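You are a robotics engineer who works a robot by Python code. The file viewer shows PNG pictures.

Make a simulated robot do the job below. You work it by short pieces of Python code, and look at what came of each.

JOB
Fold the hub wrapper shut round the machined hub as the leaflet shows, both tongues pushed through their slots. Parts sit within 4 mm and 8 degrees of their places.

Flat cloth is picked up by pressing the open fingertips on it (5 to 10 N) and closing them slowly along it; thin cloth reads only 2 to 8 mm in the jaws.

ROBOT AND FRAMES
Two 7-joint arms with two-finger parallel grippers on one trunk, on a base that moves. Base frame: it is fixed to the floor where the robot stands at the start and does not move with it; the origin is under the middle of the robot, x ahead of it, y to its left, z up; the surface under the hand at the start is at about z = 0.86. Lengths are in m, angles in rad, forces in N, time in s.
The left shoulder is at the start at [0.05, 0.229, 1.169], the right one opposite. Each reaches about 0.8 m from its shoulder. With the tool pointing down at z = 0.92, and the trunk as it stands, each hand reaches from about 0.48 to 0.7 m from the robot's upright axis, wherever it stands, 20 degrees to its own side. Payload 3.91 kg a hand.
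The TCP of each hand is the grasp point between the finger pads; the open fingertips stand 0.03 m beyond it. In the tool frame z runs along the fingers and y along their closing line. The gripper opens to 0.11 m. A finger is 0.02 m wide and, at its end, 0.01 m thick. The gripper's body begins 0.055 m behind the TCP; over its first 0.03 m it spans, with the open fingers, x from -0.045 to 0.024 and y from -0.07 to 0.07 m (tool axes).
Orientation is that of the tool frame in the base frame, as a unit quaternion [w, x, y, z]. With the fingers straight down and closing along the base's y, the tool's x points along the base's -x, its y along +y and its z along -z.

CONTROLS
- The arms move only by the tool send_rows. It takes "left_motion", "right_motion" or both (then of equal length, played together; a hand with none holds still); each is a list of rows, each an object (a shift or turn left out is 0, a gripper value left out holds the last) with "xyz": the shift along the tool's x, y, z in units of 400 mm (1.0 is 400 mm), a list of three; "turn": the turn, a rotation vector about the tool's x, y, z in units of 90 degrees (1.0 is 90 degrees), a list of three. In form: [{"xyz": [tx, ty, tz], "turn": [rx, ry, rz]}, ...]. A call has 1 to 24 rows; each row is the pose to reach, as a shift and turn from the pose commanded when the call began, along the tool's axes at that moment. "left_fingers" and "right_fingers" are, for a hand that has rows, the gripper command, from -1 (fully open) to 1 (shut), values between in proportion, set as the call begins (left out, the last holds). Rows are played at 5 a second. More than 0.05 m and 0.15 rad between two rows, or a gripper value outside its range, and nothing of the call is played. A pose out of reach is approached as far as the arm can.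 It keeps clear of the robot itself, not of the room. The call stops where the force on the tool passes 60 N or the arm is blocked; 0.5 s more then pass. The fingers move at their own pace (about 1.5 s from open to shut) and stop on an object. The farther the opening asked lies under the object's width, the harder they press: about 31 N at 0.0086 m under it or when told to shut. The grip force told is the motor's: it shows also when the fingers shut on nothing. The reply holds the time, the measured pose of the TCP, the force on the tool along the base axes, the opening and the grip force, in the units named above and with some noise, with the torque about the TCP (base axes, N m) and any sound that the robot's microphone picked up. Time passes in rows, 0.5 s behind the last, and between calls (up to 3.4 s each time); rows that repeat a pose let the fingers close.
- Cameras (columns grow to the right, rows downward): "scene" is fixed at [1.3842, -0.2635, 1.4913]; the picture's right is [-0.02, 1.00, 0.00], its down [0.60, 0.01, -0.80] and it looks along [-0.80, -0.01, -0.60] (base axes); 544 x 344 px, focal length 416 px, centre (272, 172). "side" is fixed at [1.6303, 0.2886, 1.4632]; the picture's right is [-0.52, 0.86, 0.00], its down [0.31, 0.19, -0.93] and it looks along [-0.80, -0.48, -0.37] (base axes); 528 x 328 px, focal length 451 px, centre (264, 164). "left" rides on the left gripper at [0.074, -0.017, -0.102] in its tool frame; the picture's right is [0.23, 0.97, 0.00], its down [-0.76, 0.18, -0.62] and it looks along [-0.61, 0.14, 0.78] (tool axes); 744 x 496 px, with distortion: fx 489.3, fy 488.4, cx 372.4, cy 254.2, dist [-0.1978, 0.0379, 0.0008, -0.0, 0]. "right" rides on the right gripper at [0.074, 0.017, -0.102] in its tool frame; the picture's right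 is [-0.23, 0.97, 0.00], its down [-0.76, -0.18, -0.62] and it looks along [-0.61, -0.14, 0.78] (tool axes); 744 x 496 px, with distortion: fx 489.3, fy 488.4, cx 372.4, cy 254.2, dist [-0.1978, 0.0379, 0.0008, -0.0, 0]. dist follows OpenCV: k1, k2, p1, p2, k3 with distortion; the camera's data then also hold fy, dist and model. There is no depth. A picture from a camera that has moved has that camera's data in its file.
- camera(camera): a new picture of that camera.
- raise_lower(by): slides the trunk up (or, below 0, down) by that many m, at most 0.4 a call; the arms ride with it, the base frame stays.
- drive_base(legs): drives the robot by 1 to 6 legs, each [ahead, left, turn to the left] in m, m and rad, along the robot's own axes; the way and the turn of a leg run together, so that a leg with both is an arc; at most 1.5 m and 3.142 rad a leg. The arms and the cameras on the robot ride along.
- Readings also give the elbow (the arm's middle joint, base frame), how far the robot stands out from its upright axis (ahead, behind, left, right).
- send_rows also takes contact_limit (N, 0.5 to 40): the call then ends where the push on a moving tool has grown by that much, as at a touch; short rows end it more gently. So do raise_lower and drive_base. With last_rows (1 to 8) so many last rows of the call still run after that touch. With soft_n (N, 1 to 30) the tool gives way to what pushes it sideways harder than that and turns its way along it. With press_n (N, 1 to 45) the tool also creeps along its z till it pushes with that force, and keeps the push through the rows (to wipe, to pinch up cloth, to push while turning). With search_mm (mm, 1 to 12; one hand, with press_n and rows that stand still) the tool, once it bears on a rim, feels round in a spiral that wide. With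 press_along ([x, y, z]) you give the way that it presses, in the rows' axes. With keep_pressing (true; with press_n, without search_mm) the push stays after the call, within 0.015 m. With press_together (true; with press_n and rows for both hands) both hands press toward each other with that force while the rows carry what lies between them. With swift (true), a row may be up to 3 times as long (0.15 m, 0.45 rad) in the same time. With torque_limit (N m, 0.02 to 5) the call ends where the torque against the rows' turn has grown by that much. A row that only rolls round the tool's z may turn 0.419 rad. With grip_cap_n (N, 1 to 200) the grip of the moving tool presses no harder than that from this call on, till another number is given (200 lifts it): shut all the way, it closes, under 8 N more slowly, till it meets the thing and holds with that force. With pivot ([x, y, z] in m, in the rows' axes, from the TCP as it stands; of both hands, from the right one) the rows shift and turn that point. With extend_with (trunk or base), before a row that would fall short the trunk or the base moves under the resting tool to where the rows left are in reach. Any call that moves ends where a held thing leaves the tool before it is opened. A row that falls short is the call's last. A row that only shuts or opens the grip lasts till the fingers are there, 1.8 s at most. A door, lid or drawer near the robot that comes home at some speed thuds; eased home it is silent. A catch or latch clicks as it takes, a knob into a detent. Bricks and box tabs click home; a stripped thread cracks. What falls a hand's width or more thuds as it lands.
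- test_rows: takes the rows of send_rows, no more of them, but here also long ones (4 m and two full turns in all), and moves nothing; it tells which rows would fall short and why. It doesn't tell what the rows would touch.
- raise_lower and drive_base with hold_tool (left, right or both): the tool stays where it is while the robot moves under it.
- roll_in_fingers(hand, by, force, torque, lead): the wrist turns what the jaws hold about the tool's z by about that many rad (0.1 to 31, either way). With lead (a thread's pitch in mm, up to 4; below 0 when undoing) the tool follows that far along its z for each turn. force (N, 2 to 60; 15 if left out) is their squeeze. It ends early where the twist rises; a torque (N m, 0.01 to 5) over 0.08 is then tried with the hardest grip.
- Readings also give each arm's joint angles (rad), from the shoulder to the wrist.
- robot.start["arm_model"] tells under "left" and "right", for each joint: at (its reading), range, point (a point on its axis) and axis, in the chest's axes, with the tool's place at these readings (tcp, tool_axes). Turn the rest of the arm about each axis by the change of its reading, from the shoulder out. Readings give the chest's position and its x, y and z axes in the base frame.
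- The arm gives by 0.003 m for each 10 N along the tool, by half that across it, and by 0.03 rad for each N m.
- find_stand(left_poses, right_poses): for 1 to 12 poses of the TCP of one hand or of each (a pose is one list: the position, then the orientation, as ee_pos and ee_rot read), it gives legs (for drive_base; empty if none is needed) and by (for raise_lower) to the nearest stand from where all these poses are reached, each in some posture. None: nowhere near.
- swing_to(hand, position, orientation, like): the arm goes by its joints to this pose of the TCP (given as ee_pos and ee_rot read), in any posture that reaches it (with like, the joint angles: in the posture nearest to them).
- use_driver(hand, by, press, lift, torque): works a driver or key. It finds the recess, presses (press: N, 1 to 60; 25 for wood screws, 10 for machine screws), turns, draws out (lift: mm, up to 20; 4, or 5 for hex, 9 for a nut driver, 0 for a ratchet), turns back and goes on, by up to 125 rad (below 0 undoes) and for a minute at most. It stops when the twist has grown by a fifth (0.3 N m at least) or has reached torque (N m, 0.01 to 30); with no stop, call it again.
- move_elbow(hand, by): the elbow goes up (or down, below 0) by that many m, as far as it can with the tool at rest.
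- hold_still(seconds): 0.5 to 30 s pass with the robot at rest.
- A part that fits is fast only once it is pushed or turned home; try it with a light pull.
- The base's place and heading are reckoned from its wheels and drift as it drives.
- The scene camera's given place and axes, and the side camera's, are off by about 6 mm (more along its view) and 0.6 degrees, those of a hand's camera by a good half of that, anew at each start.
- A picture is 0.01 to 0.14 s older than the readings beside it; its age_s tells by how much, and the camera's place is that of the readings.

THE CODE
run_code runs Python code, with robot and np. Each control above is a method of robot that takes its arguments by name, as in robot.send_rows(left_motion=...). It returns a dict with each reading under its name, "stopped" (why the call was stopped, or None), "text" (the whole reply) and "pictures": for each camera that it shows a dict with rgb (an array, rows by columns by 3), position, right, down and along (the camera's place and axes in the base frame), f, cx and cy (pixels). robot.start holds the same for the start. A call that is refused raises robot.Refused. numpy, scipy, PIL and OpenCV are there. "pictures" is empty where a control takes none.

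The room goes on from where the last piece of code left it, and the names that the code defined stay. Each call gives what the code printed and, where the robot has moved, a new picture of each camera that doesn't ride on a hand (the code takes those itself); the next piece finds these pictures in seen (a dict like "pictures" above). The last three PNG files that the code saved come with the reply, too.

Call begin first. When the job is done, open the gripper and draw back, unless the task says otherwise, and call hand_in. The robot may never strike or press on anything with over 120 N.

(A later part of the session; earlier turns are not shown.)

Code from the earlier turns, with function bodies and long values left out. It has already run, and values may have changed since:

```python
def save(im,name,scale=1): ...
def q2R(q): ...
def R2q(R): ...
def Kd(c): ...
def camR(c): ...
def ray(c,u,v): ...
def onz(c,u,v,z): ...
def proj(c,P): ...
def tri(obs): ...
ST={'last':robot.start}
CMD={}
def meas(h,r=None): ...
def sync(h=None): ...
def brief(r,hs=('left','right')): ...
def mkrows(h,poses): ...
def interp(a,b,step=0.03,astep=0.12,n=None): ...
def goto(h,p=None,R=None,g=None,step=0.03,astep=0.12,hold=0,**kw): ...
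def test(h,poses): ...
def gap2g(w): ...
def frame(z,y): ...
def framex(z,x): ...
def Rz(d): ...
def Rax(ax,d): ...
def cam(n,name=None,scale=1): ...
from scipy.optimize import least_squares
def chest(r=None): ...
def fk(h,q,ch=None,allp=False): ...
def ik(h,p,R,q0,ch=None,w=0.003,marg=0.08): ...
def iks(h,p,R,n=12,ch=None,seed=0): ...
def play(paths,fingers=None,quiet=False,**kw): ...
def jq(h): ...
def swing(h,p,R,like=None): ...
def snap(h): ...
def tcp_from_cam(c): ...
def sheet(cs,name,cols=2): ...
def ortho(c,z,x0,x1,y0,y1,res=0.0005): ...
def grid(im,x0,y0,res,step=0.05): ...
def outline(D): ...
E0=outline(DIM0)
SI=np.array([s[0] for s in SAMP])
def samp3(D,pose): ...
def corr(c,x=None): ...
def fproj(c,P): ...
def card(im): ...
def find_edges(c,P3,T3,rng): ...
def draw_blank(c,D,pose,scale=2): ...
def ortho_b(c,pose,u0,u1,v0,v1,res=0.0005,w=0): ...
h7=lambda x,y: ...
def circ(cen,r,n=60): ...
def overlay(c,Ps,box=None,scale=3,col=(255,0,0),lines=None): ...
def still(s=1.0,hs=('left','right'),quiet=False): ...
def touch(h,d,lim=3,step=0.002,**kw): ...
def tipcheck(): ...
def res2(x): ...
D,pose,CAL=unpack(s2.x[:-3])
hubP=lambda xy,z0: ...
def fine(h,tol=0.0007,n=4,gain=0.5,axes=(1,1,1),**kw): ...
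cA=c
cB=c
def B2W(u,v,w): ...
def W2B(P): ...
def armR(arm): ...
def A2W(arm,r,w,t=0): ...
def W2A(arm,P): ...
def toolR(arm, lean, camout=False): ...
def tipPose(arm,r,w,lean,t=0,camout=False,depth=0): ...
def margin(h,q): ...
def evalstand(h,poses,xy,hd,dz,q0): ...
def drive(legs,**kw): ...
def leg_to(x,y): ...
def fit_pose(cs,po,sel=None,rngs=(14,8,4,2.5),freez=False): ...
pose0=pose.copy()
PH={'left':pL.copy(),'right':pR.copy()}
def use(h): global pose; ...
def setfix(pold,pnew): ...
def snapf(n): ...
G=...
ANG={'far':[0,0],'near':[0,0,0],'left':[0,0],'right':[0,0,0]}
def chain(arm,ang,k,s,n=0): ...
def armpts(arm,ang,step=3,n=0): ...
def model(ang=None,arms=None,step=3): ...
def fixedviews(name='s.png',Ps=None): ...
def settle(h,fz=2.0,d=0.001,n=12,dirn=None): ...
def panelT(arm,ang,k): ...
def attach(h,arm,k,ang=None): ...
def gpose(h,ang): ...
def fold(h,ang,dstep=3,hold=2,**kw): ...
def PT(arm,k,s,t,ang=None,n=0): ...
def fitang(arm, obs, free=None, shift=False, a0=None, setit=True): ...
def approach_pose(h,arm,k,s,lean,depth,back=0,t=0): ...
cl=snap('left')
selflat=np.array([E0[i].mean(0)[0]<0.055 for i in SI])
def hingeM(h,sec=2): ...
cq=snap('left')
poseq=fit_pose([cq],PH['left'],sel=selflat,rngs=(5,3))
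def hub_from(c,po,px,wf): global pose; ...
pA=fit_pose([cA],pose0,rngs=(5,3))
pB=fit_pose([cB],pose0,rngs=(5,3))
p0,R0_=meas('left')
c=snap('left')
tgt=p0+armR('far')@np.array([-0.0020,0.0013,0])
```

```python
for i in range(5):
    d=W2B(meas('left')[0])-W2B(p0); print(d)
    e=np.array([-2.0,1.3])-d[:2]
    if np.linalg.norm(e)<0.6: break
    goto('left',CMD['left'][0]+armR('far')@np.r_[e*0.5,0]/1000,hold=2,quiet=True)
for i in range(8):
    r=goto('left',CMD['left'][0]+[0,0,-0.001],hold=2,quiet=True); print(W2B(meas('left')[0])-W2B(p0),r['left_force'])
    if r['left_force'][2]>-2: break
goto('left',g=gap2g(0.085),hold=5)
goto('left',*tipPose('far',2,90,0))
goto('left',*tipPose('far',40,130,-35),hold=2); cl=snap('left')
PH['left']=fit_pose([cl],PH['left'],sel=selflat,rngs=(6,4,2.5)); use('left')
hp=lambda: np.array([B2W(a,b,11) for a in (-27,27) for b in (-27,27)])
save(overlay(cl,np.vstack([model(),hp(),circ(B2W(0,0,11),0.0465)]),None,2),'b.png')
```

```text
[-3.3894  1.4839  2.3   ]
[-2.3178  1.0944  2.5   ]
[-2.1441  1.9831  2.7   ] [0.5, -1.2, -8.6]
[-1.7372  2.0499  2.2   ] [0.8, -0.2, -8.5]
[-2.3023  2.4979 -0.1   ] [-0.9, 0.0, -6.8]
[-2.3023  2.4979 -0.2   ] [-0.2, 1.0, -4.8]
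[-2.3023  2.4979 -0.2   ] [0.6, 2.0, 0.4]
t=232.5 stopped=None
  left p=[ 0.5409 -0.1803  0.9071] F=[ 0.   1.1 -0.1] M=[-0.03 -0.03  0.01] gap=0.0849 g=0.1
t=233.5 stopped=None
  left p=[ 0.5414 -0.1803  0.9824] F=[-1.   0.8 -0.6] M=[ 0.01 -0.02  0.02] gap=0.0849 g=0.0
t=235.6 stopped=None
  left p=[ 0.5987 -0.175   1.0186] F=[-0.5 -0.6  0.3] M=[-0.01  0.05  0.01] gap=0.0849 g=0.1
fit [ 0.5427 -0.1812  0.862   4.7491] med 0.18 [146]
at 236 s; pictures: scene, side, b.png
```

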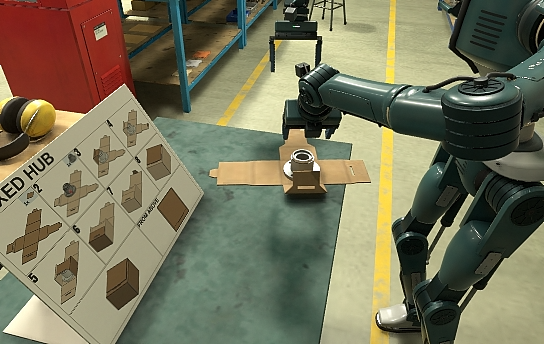

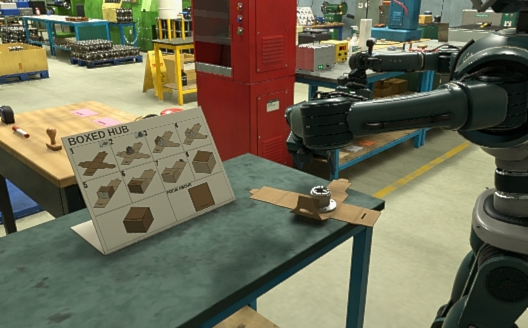

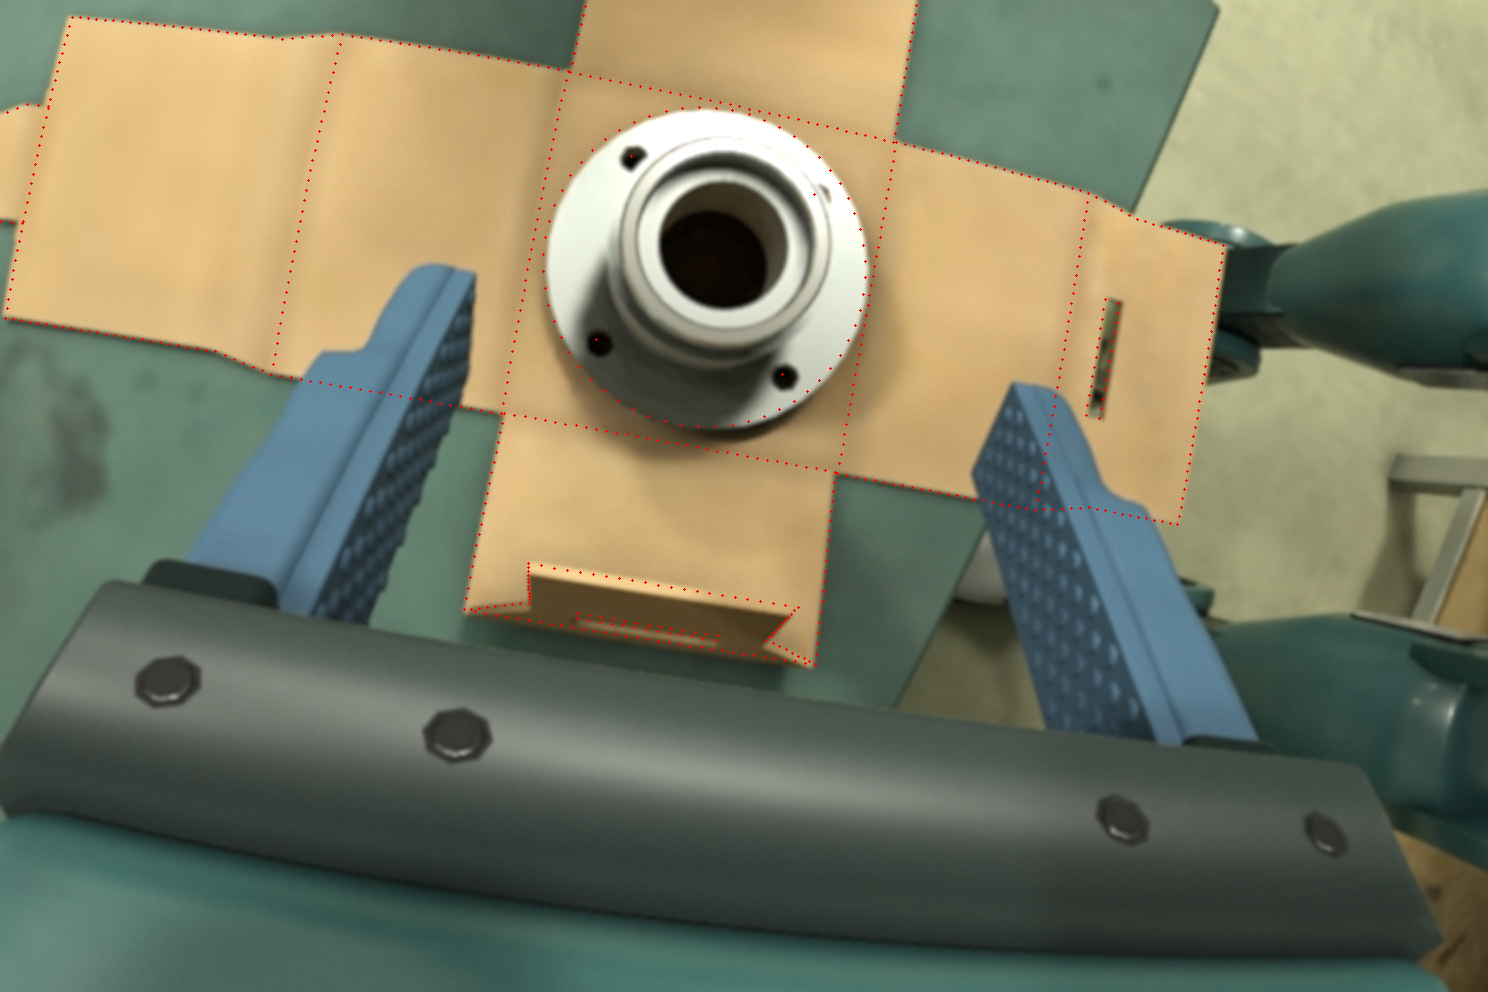

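```python
use('left')
goto('left',*tipPose('far',120,95,-55),g=gap2g(0.078))
goto('left',*approach_pose('left','far',1,38,-55,6,back=20))
goto('left',*approach_pose('left','far',1,38,-55,6),step=0.008,hold=2); fine('left')
goto('left',g=gap2g(0.05),hold=8,grip_cap_n=8)
attach('left','far',1)
for a in ([40,95],[65,92],[85,86],[98,77],[104,71],[109,66]):
    r=fold('left',a,dstep=4,hold=1,quiet=True); hingeM('left',1)
    if r.get('bad') or np.linalg.norm(r['left_force'])>7: break
c=snap('left'); save(overlay(c,model(),None,2),'b.png'); print(jq('left'))
fixedviews('s.png');
```

```text
t=237.0 stopped=None
  left p=[ 0.686 -0.169  0.976] F=[-0.9  0.3  0. ] M=[-0.01 -0.02  0.  ] gap=0.0780 g=0.0
t=237.9 stopped=None
  left p=[ 0.6682 -0.1703  0.9421] F=[-1.5 -0.3  0. ] M=[ 0.01  0.02 -0.01] gap=0.0780 g=0.1
t=238.9 stopped=None
  left p=[ 0.6531 -0.1719  0.9314] F=[-0.1  0.  -1.3] M=[-0.01  0.02 -0.02] gap=0.0780 g=0.1
  !! left off by 0.0041 m 0.006 rad [-0.0008  0.001   0.0039]
  fine left [ 0.6528 -0.1718  0.9292] err mm [-0.2  0.2 -0. ] ang [-0.12 -0.18 -0.29]
t=243.2 stopped=None
  left p=[ 0.6527 -0.1718  0.9292] F=[ 0.2 -0.7 -0.6] M=[0.   0.   0.04] gap=0.0611 g=8.5
  attach: tip in panel frame (mm) [37.   0.3  6.2]
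   ang [40. 95.] F(r,t,w) [ 1.   0.7 -0.2] hinge moments [0.018, -0.027]
   ang [65. 92.] F(r,t,w) [ 1.   0.6 -2.6] hinge moments [0.122, 0.006]
   ang [85. 86.] F(r,t,w) [ 1.1 -0.5  0. ] hinge moments [0.043, -0.019]
   ang [98. 77.] F(r,t,w) [ 1.3 -0.8  1.7] hinge moments [0.098, 0.006]
   ang [104.  71.] F(r,t,w) [-0.  -1.5  1. ] hinge moments [-0.048, -0.061]
   ang [109.  66.] F(r,t,w) [1.7 0.1 0.9] hinge moments [0.084, -0.029]
[ 1.56   0.065 -2.046  1.34  -1.492  1.187 -0.29 ]
at 256 s; pictures: scene, side, b.png, s.png
```

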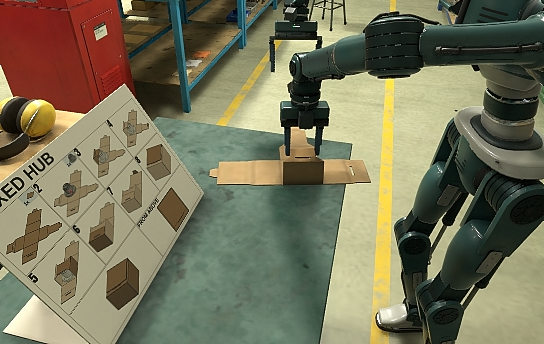

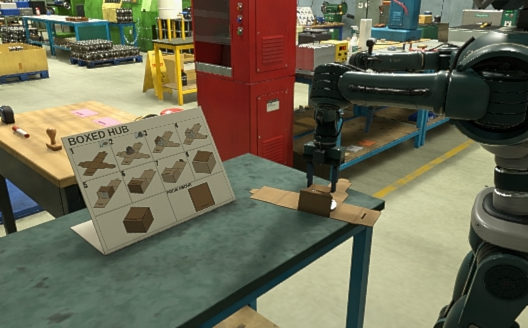

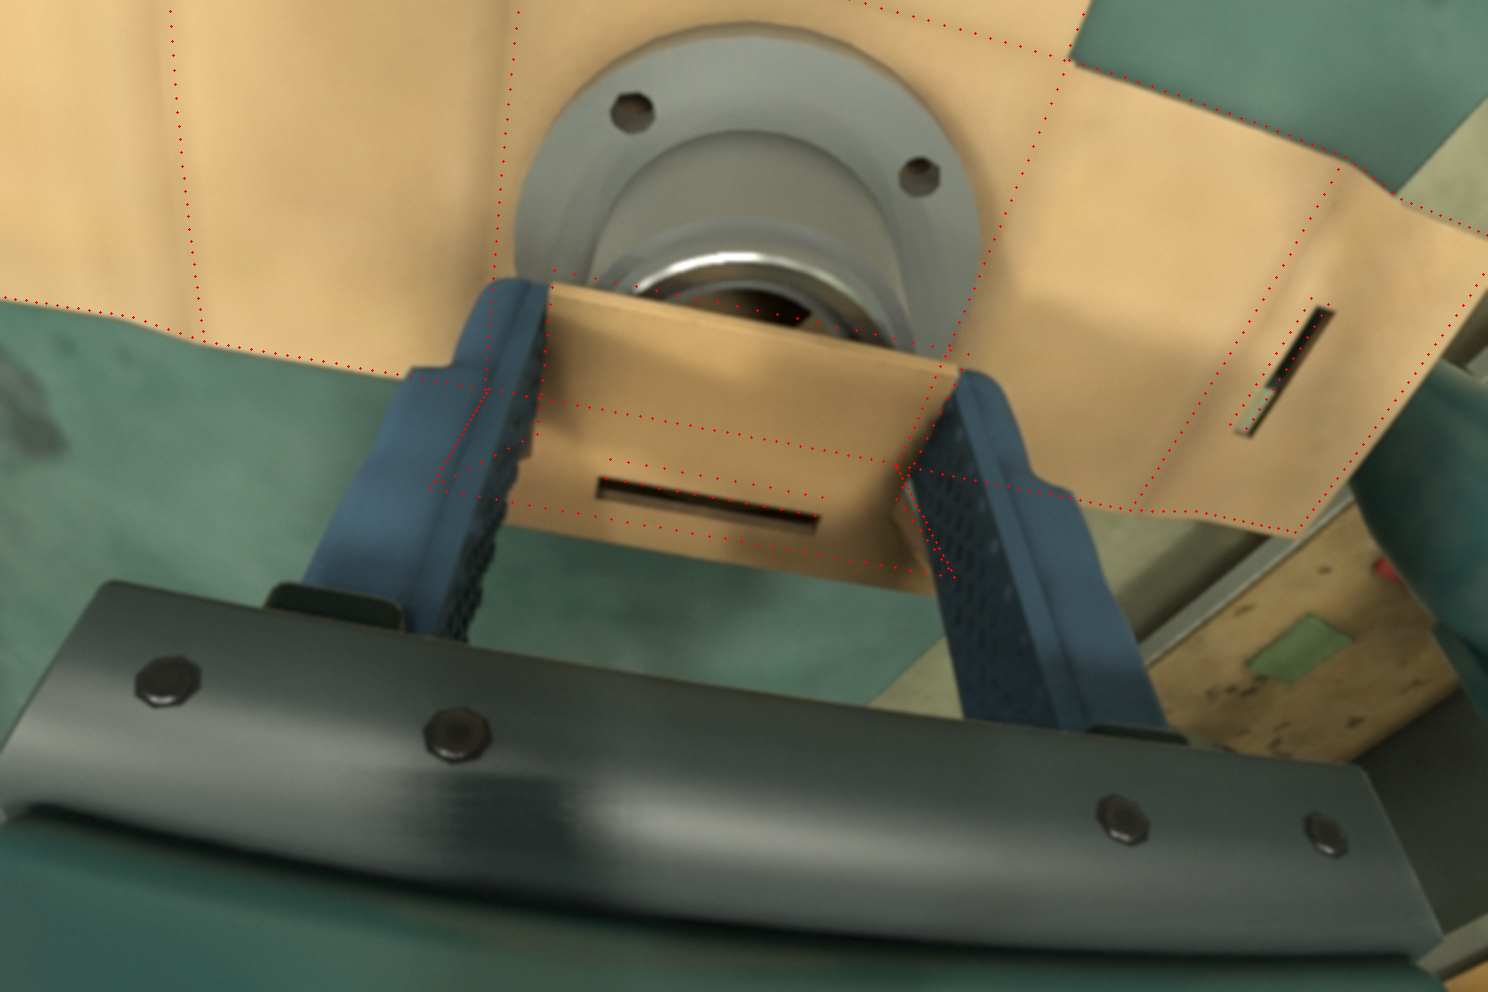

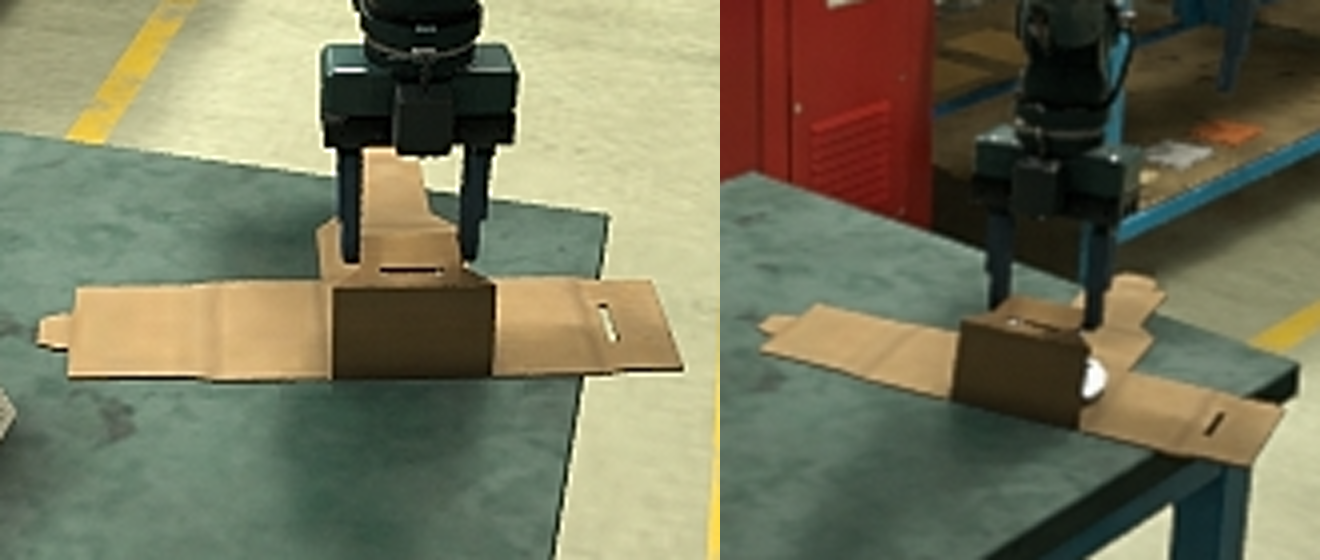

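```python
def chain(arm,ang,k,s,n=0):
    # hinge lines on the inner face (1 mm above mid-plane); n=0 inner face, -2 outer face
    g=G[arm]; p=np.array([g['h'],1.0]); a=0
    for i in range(k+1):
        a+=np.radians(ang[i]); d=np.array([np.cos(a),np.sin(a)]); p=p+d*(g['L'][i] if i<k else s)
    return p+n*np.array([-d[1],d[0]])
def fitang(arm,obs,free=None,shift=False,a0=None,setit=True):
    # obs: (cam,k,s,t,n,u,v)
    a0=np.array(ANG[arm] if a0 is None else a0,float); free=list(range(len(a0))) if free is None else free
    def mk(x): a=a0.copy(); a[free]=x[:len(free)]; return a,(x[len(free):] if shift else np.zeros(3))
    def f(x):
        a,d=mk(x); o=[]
        for c,k,s_,t_,n_,u,v in obs:
            if c['hand'] in PH: use(c['hand'])
            o.append(fproj(corr(c),PT(arm,k,s_,t_,a,n_)+armR(arm)@d/1000)[0]-[u,v])
        return np.r_[np.concatenate(o),d*1.5]
    s=least_squares(f,np.r_[a0[free],np.zeros(3 if shift else 0)]); a,d=mk(s.x)
    print('angles',arm,np.round(a,1),'shift',np.round(d,1),'res',np.round(s.fun[:-3],1))
    if setit: ANG[arm]=list(a)
    return a
PH['left']=fit_pose([c],PH['left'],sel=selflat,rngs=(5,3))
fitang('far',[(c,1,52.3,-31.7,-2,552/2,288/2),(c,1,52.3,31.7,-2,957/2,372/2),(c,1,15.6,-18.9,-2,600/2,478/2),(c,1,15.6,18.9,-2,819/2,517/2),(c,1,10.6,-18.9,-2,598/2,497/2),(c,1,10.6,18.9,-2,815/2,533/2)],shift=True)
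attach('left','far',1)
for a in ([110,64],[113,60]):
    r=fold('left',a,dstep=2,hold=1,quiet=True); hingeM('left',1.5)
    if r.get('bad') or np.linalg.norm(r['left_force'])>5: break
c=snap('left'); save(overlay(c,armpts('far',ANG['far'],n=-2),None,1.5),'a.png')
fold('left',[88,88],dstep=3)
goto('left',g=gap2g(0.078),hold=5); still(2,quiet=True)
cq=snap('left'); save(overlay(cq,armpts('far',[90,90],n=-2),None,2),'b.png')
```

```text
fit [ 0.543  -0.1792  0.862   4.7394] med 0.56 [74]
angles far [106.9  70.5] shift [ 0.2 -2.1 -0.7] res [-1.2 -0.2  2.4 -0.8  2.3  0.4 -0.9 -0.4  1.6  0.8 -2.7  0.9]
  attach: tip in panel frame (mm) [39.2 -2.2  5.8]
   ang [110.  64.] F(r,t,w) [2.2 0.2 0.5] hinge moments [0.155, 0.022]
   ang [113.  60.] F(r,t,w) [2.2 0.  1.4] hinge moments [0.126, -0.027]
t=263.6 stopped=None
  left p=[ 0.555  -0.1794  0.9482] F=[ 0.6 -0.2 -0.8] M=[0.03 0.07 0.  ] gap=0.0611 g=8.4
t=265.2 stopped=None
  left p=[ 0.5551 -0.1794  0.9482] F=[ 0.1 -0.5  0.3] M=[-0.05 -0.03  0.02] gap=0.0783 g=0.0
at 267 s; pictures: scene, side, a.png, b.png
```

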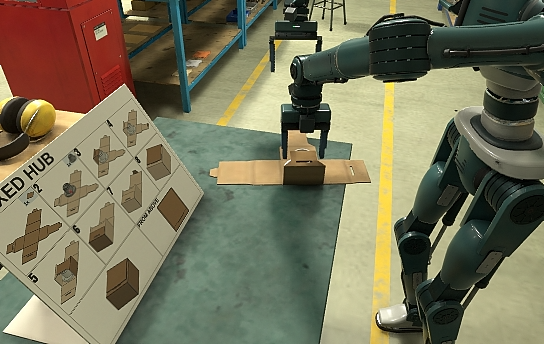

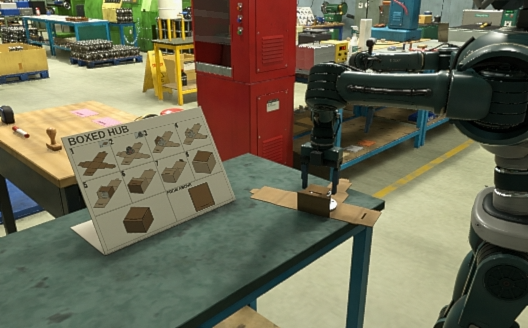

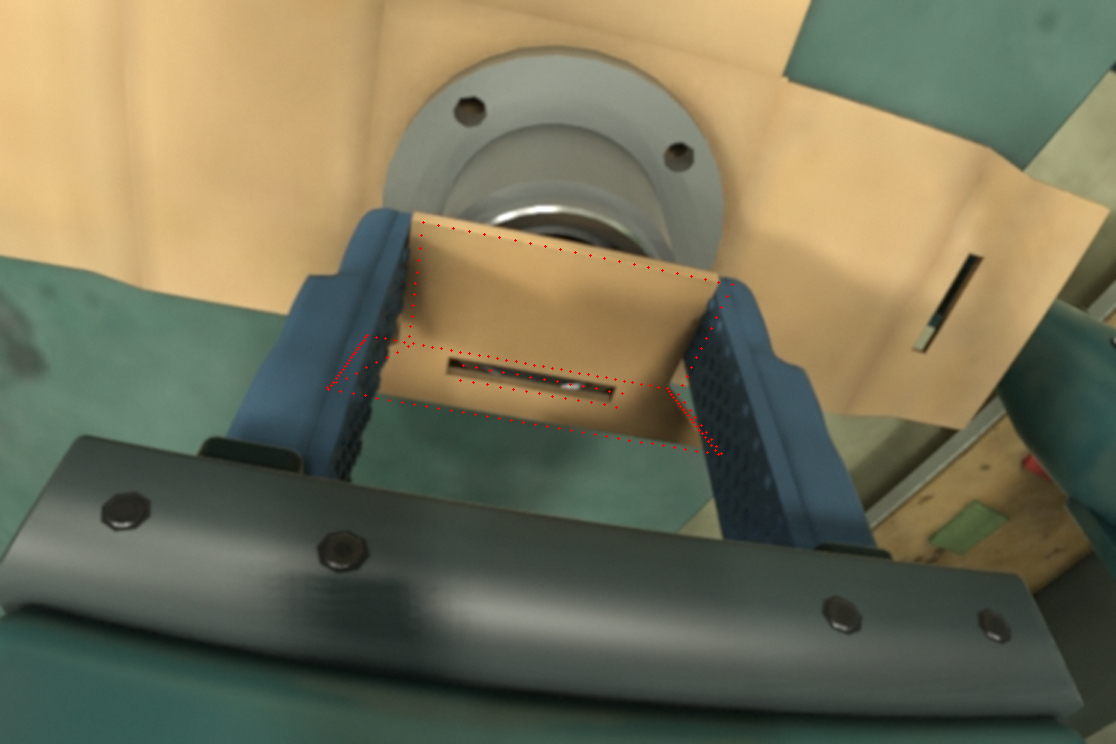

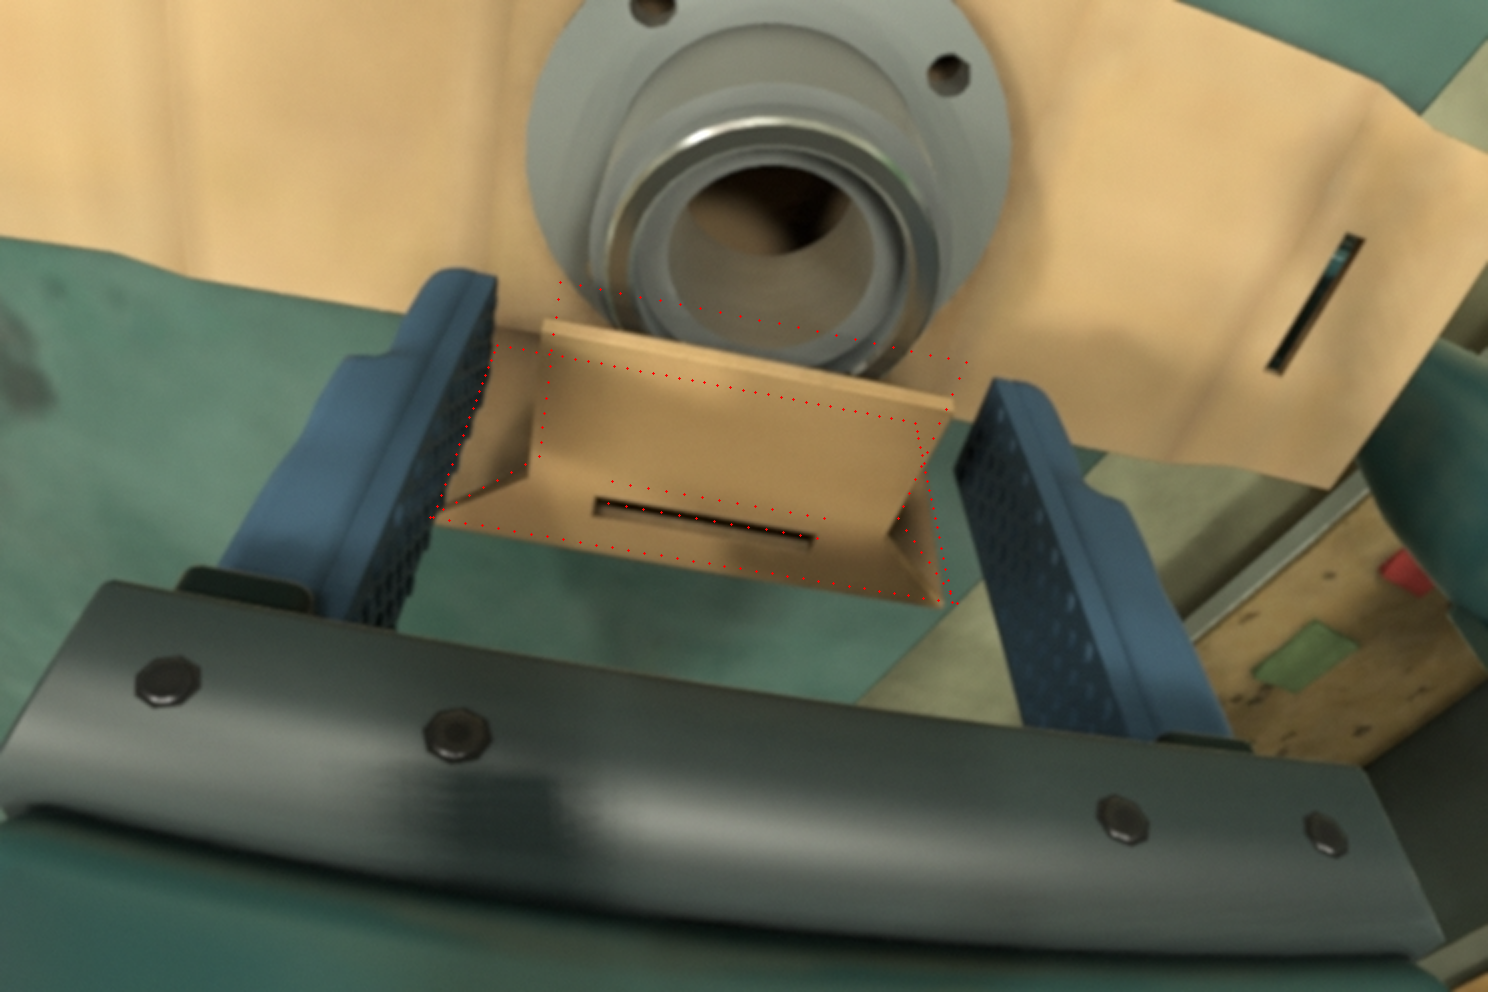

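```python
use('left')
goto('left',*tipPose('far',25,95,0))
goto('left',*tipPose('far',30,135,-45),hold=2); cl=snap('left')
selflat2=np.array([E0[i].mean(0)[0]<0.05 for i in SI])
PH['left']=fit_pose([cl],PH['left'],sel=selflat2,rngs=(6,4,2.5)); use('left')
keep=PH['left'].copy(); PH['left']=fit_pose([cq],PH['left'],sel=selflat,rngs=(5,3))
fitang('far',[(cq,1,52.3,-31.7,-2,543/2,331/2),(cq,1,52.3,31.7,-2,952/2,411/2),(cq,1,15.6,-18.9,-2,596/2,497/2),(cq,1,15.6,18.9,-2,815/2,536/2),(cq,1,10.6,-18.9,-2,593/2,515/2),(cq,1,18.5,-31.7,-2,527/2,477/2),(cq,1,18.5,31.7,-2,889/2,536/2),(cq,1,0,50.2,-2,942/2,605/2)],shift=True)
PH['left']=keep; use('left')
save(overlay(cl,np.vstack([armpts('far',ANG['far'],n=-2),model(arms=['left','right','near']),hp()]),None,2),'b.png')
```

```text
t=268.0 stopped=None
  left p=[ 0.567  -0.1764  0.986 ] F=[ 0.   0.6 -0.2] M=[-0.01  0.02  0.  ] gap=0.0783 g=0.0
t=270.0 stopped=None
  left p=[ 0.592  -0.1766  1.0177] F=[-0.1 -0.2 -0.1] M=[0.01 0.01 0.  ] gap=0.0783 g=0.1
fit [ 0.5403 -0.1818  0.862   4.3874] med 0.18 [120]
fit [ 0.5408 -0.1787  0.862   4.5036] med 0.54 [72]
angles far [85.2 84.4] shift [-0.1 -1.9 -1.2] res [-1.8 -0.8  2.6 -0.1  2.   0.9 -1.8 -0.4  2.   0.4  0.2 -0.7 -2.   0.9  0.4  1.1]
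at 270 s; pictures: scene, side, b.png
```

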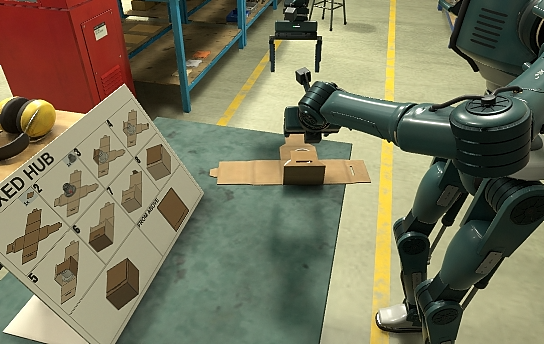

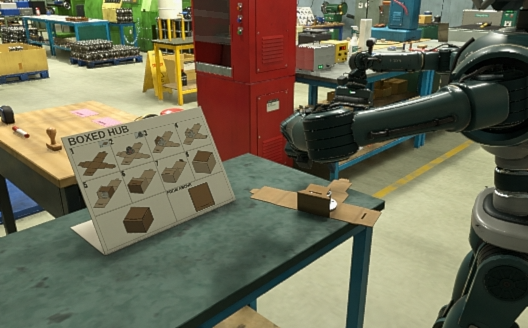

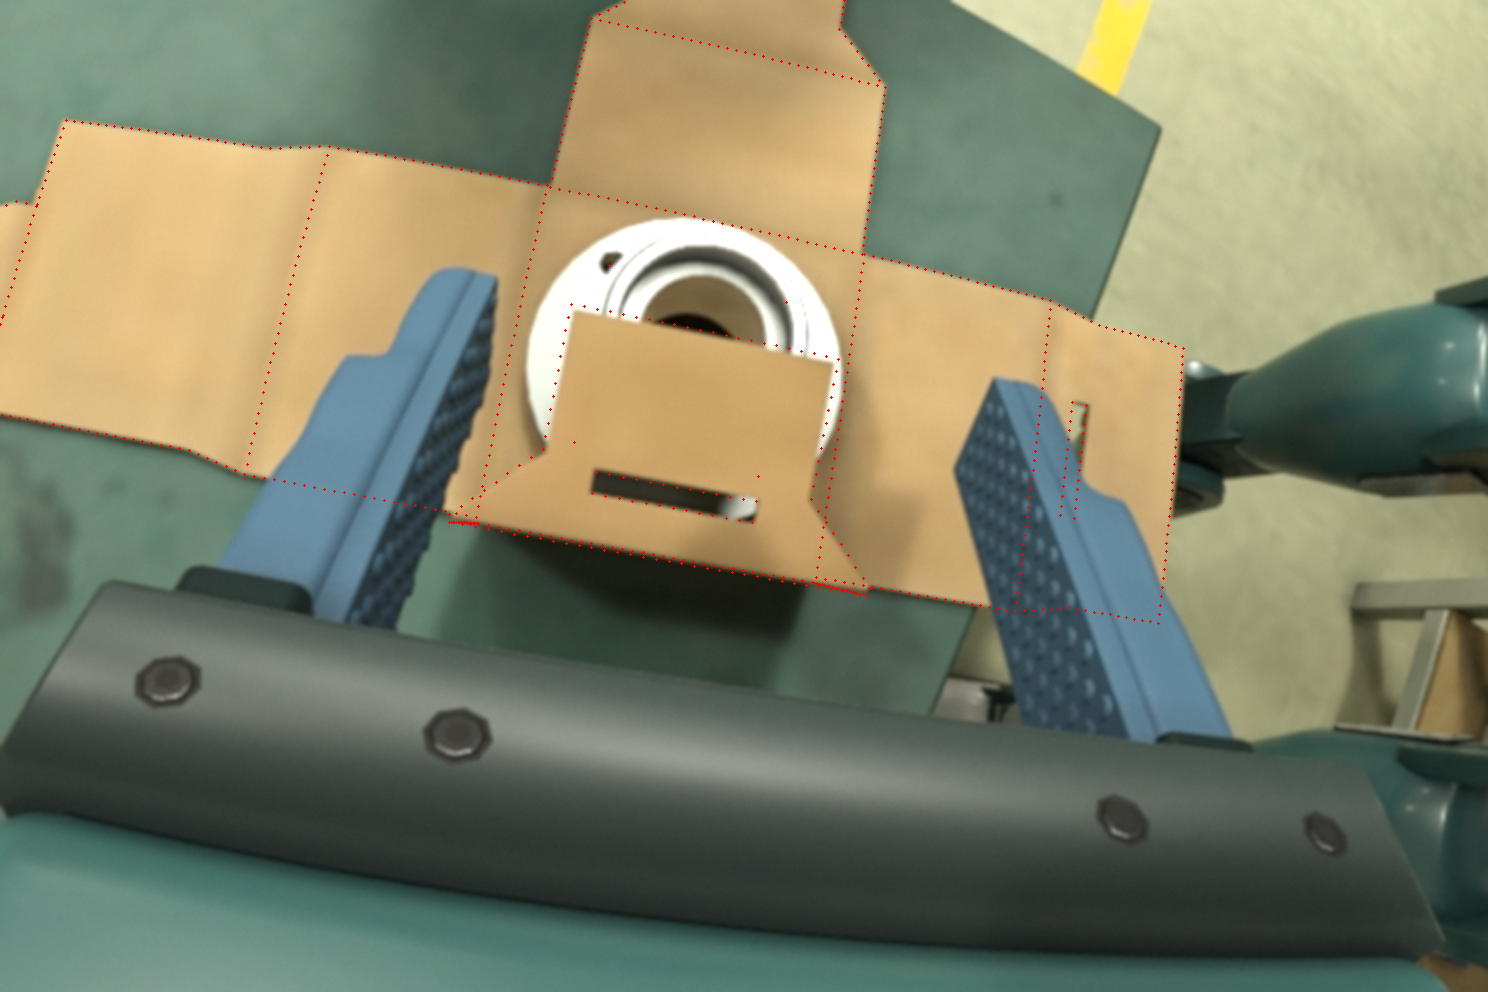

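```python
use('left'); ANG['far']=[85,84]
goto('left',*tipPose('far',190,150,-30))
PH['right']=PH['left']+np.array([0.0018,0.0019,0,0.07]); use('right')
goto('right',*tipPose('near',110,140,-35),g=gap2g(0.055),hold=2); cr=snap('right')
PH['right']=fit_pose([cr],PH['right'],sel=selflat2,rngs=(8,4,2.5)); use('right')
test('right',[tipPose('near',240,40,-60),tipPose('near',230,-6,-90),tipPose('near',207,-6,-90),tipPose('near',210,15,0),tipPose('near',207,17,38)])
goto('right',*tipPose('near',245,60,-60)); print(jq('right'))
goto('right',*tipPose('near',235,-5,-88),step=0.015,hold=2); print(jq('right'),ST['last']['right_elbow'])
c=snap('right'); save(overlay(c,model(),None,2),'a.png')
```

```text
t=271.5 stopped=None
  left p=[ 0.744  -0.1673  1.0366] F=[0.  0.2 0.4] M=[ 0.    0.   -0.03] gap=0.0783 g=0.0
t=273.1 stopped=None
  right p=[ 0.4158 -0.1913  1.0256] F=[ 0.4 -0.4  0.4] M=[-0.02 -0.03  0.02] gap=0.0555 g=0.1
fit [ 0.5422 -0.1791  0.862   4.4142] med 0.28 [161]
right hand would fall short: row 2, 3 (row 2: the arm is stretched; short by 0.013 m and 0.105 rad; another posture of the arm reaches the last pose; with extend_with the robot looks for a place from which the rows are in reach)
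t=274.8 stopped=None
  right p=[ 0.271  -0.2008  0.9359] F=[0.6 0.3 0.5] M=[0.   0.03 0.  ] gap=0.0555 g=0.2
[ 0.74   0.941 -1.08   1.196 -0.799  1.234 -1.806]
  TXT: right hand out of reach, approached as far as the arm can: row 6 (row 6: the arm is stretched; short by 0.013 m and 0.07 rad)
t=276.3 stopped=None
  right p=[ 0.278  -0.2005  0.8692] F=[ 1.3 -0.1 -0.4] M=[-0.02  0.01  0.03] gap=0.0555 g=0.1
[ 0.763  0.459 -1.038  0.208 -0.581  1.784 -2.293] [0.1731, 0.002, 1.0797]
at 276 s; pictures: scene, side, a.png
```

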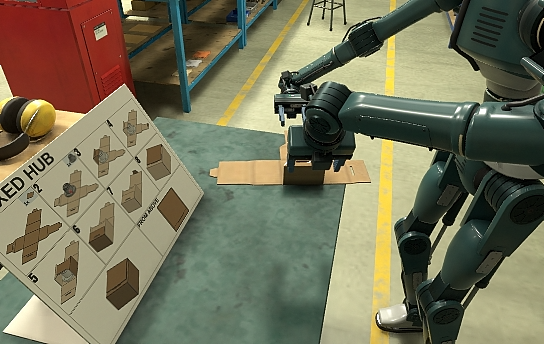

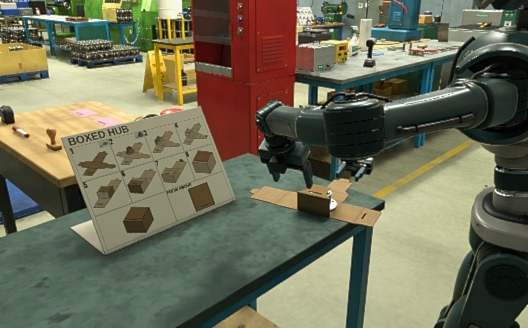

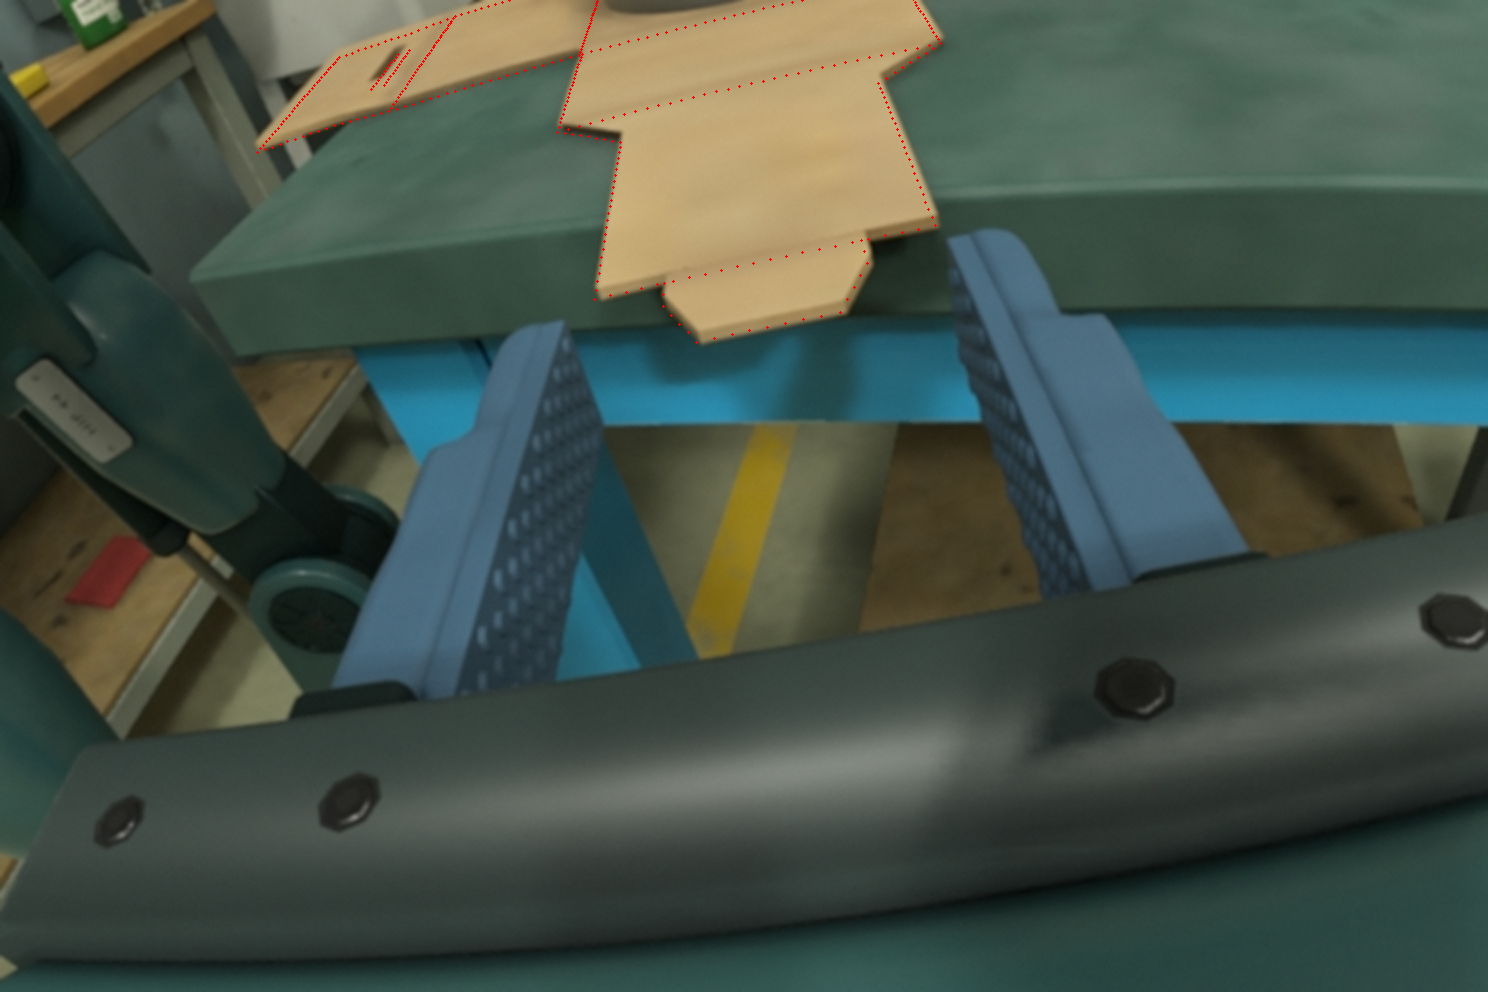

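```python
r=robot.raise_lower(by=-0.07,hold_tool='both'); ST['last']=r; sync(); brief(r); print(r['chest position'],jq('right'))
PH['right'][2]=0.8635; PH['right']=fit_pose([cr],PH['right'],sel=selflat2,rngs=(4,2.5)); use('right')
goto('right',*tipPose('near',232,-5,-90),step=0.01,hold=2); fine('right'); print(jq('right'))
c=snap('right'); save(overlay(c,model(),(220,0,560,240),4),'a.png')
```

```text
t=278.0 stopped=None
  left p=[ 0.7444 -0.1679  1.0377] F=[ 0.5 -1.  -1.1] M=[-0.02  0.01  0.  ] gap=0.0783 g=0.0
  right p=[ 0.2772 -0.2014  0.8695] F=[-0.5  0.3  0.3] M=[ 0.02 -0.01  0.01] gap=0.0555 g=0.0
[0.5068, 0.2791, 1.2104] [ 0.66   0.773 -0.977  0.873 -0.513  1.524 -2.037]
fit [ 0.5419 -0.1794  0.8635  4.3872] med 0.2 [160]
t=278.8 stopped=None
  right p=[ 0.2804 -0.1976  0.856 ] F=[ 0.  -0.4  0.5] M=[-0.01 -0.02  0.03] gap=0.0555 g=0.0
  fine right [ 0.2796 -0.1998  0.8576] err mm [-1.  -0.3  0.1] ang [0.08 0.   0.23]
[ 0.661  0.668 -0.962  0.681 -0.475  1.658 -2.108]
at 281 s; pictures: scene, side, a.png
```

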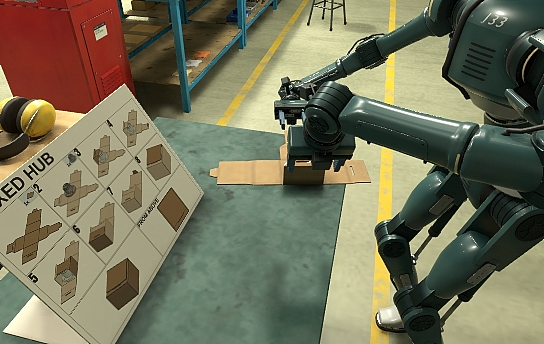

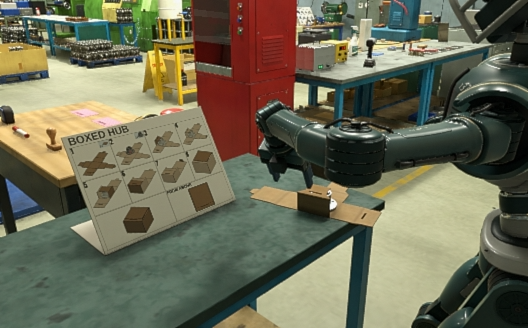

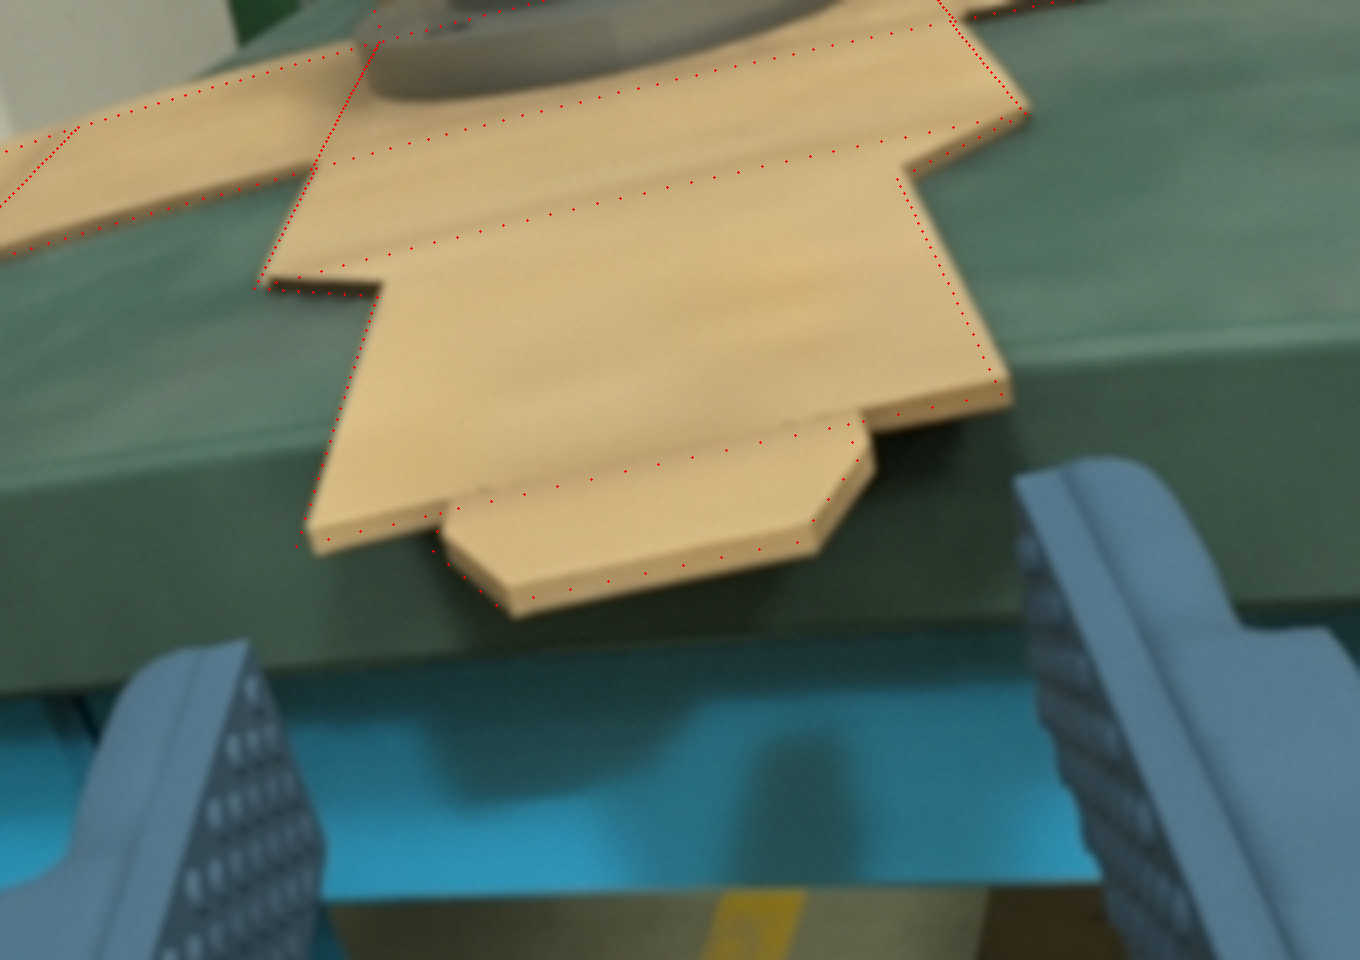

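```python
def px(box,scale): return lambda x,y:(box[0]+(x+0.5)/scale-0.5,box[1]+(y+0.5)/scale-0.5)
f=px((220,0),4)
fitang('near',[(c,1,89.7,-31.6,0,*f(306,527)),(c,1,89.7,31.6,0,*f(1007,375)),(c,2,21.2,-12,0,*f(512,585)),(c,2,21.2,12,0,*f(813,523)),(c,1,0,-50.2,0,*f(263,276)),(c,1,0,50.2,0,*f(1030,103)),(c,1,18.2,-31.6,0,*f(385,282)),(c,1,18.2,31.6,0,*f(902,163))],free=[],shift=True)
goto('right',*tipPose('near',209,-5,-90,t=0.7),g=gap2g(0.047),step=0.006,hold=2); fine('right')
c=snap('right'); save(overlay(c,model(),(220,40,560,280),4),'a.png'); print(W2A('near',meas('right')[0]+meas('right')[1][:,2]*0.03))
```

```text
angles near [0. 0. 0.] shift [-0.9  1.2  1.1] res [ 0.1  0.4  1.1  0.3 -1.   0.1 -1.1 -0.3 -0.4  0.1  0.4 -0.4 -0.1  0.5  0.6  0.8]
t=282.3 stopped=None
  right p=[ 0.303  -0.1999  0.8583] F=[-0.1  0.  -0.2] M=[ 0.02  0.01 -0.05] gap=0.0467 g=0.1
  fine right [ 0.3035 -0.198   0.8573] err mm [-0.1  0.4 -0.2] ang [ 0.   -0.    0.15]
[209.098    0.1945  -5.2   ]
at 284 s; pictures: scene, side, a.png
```

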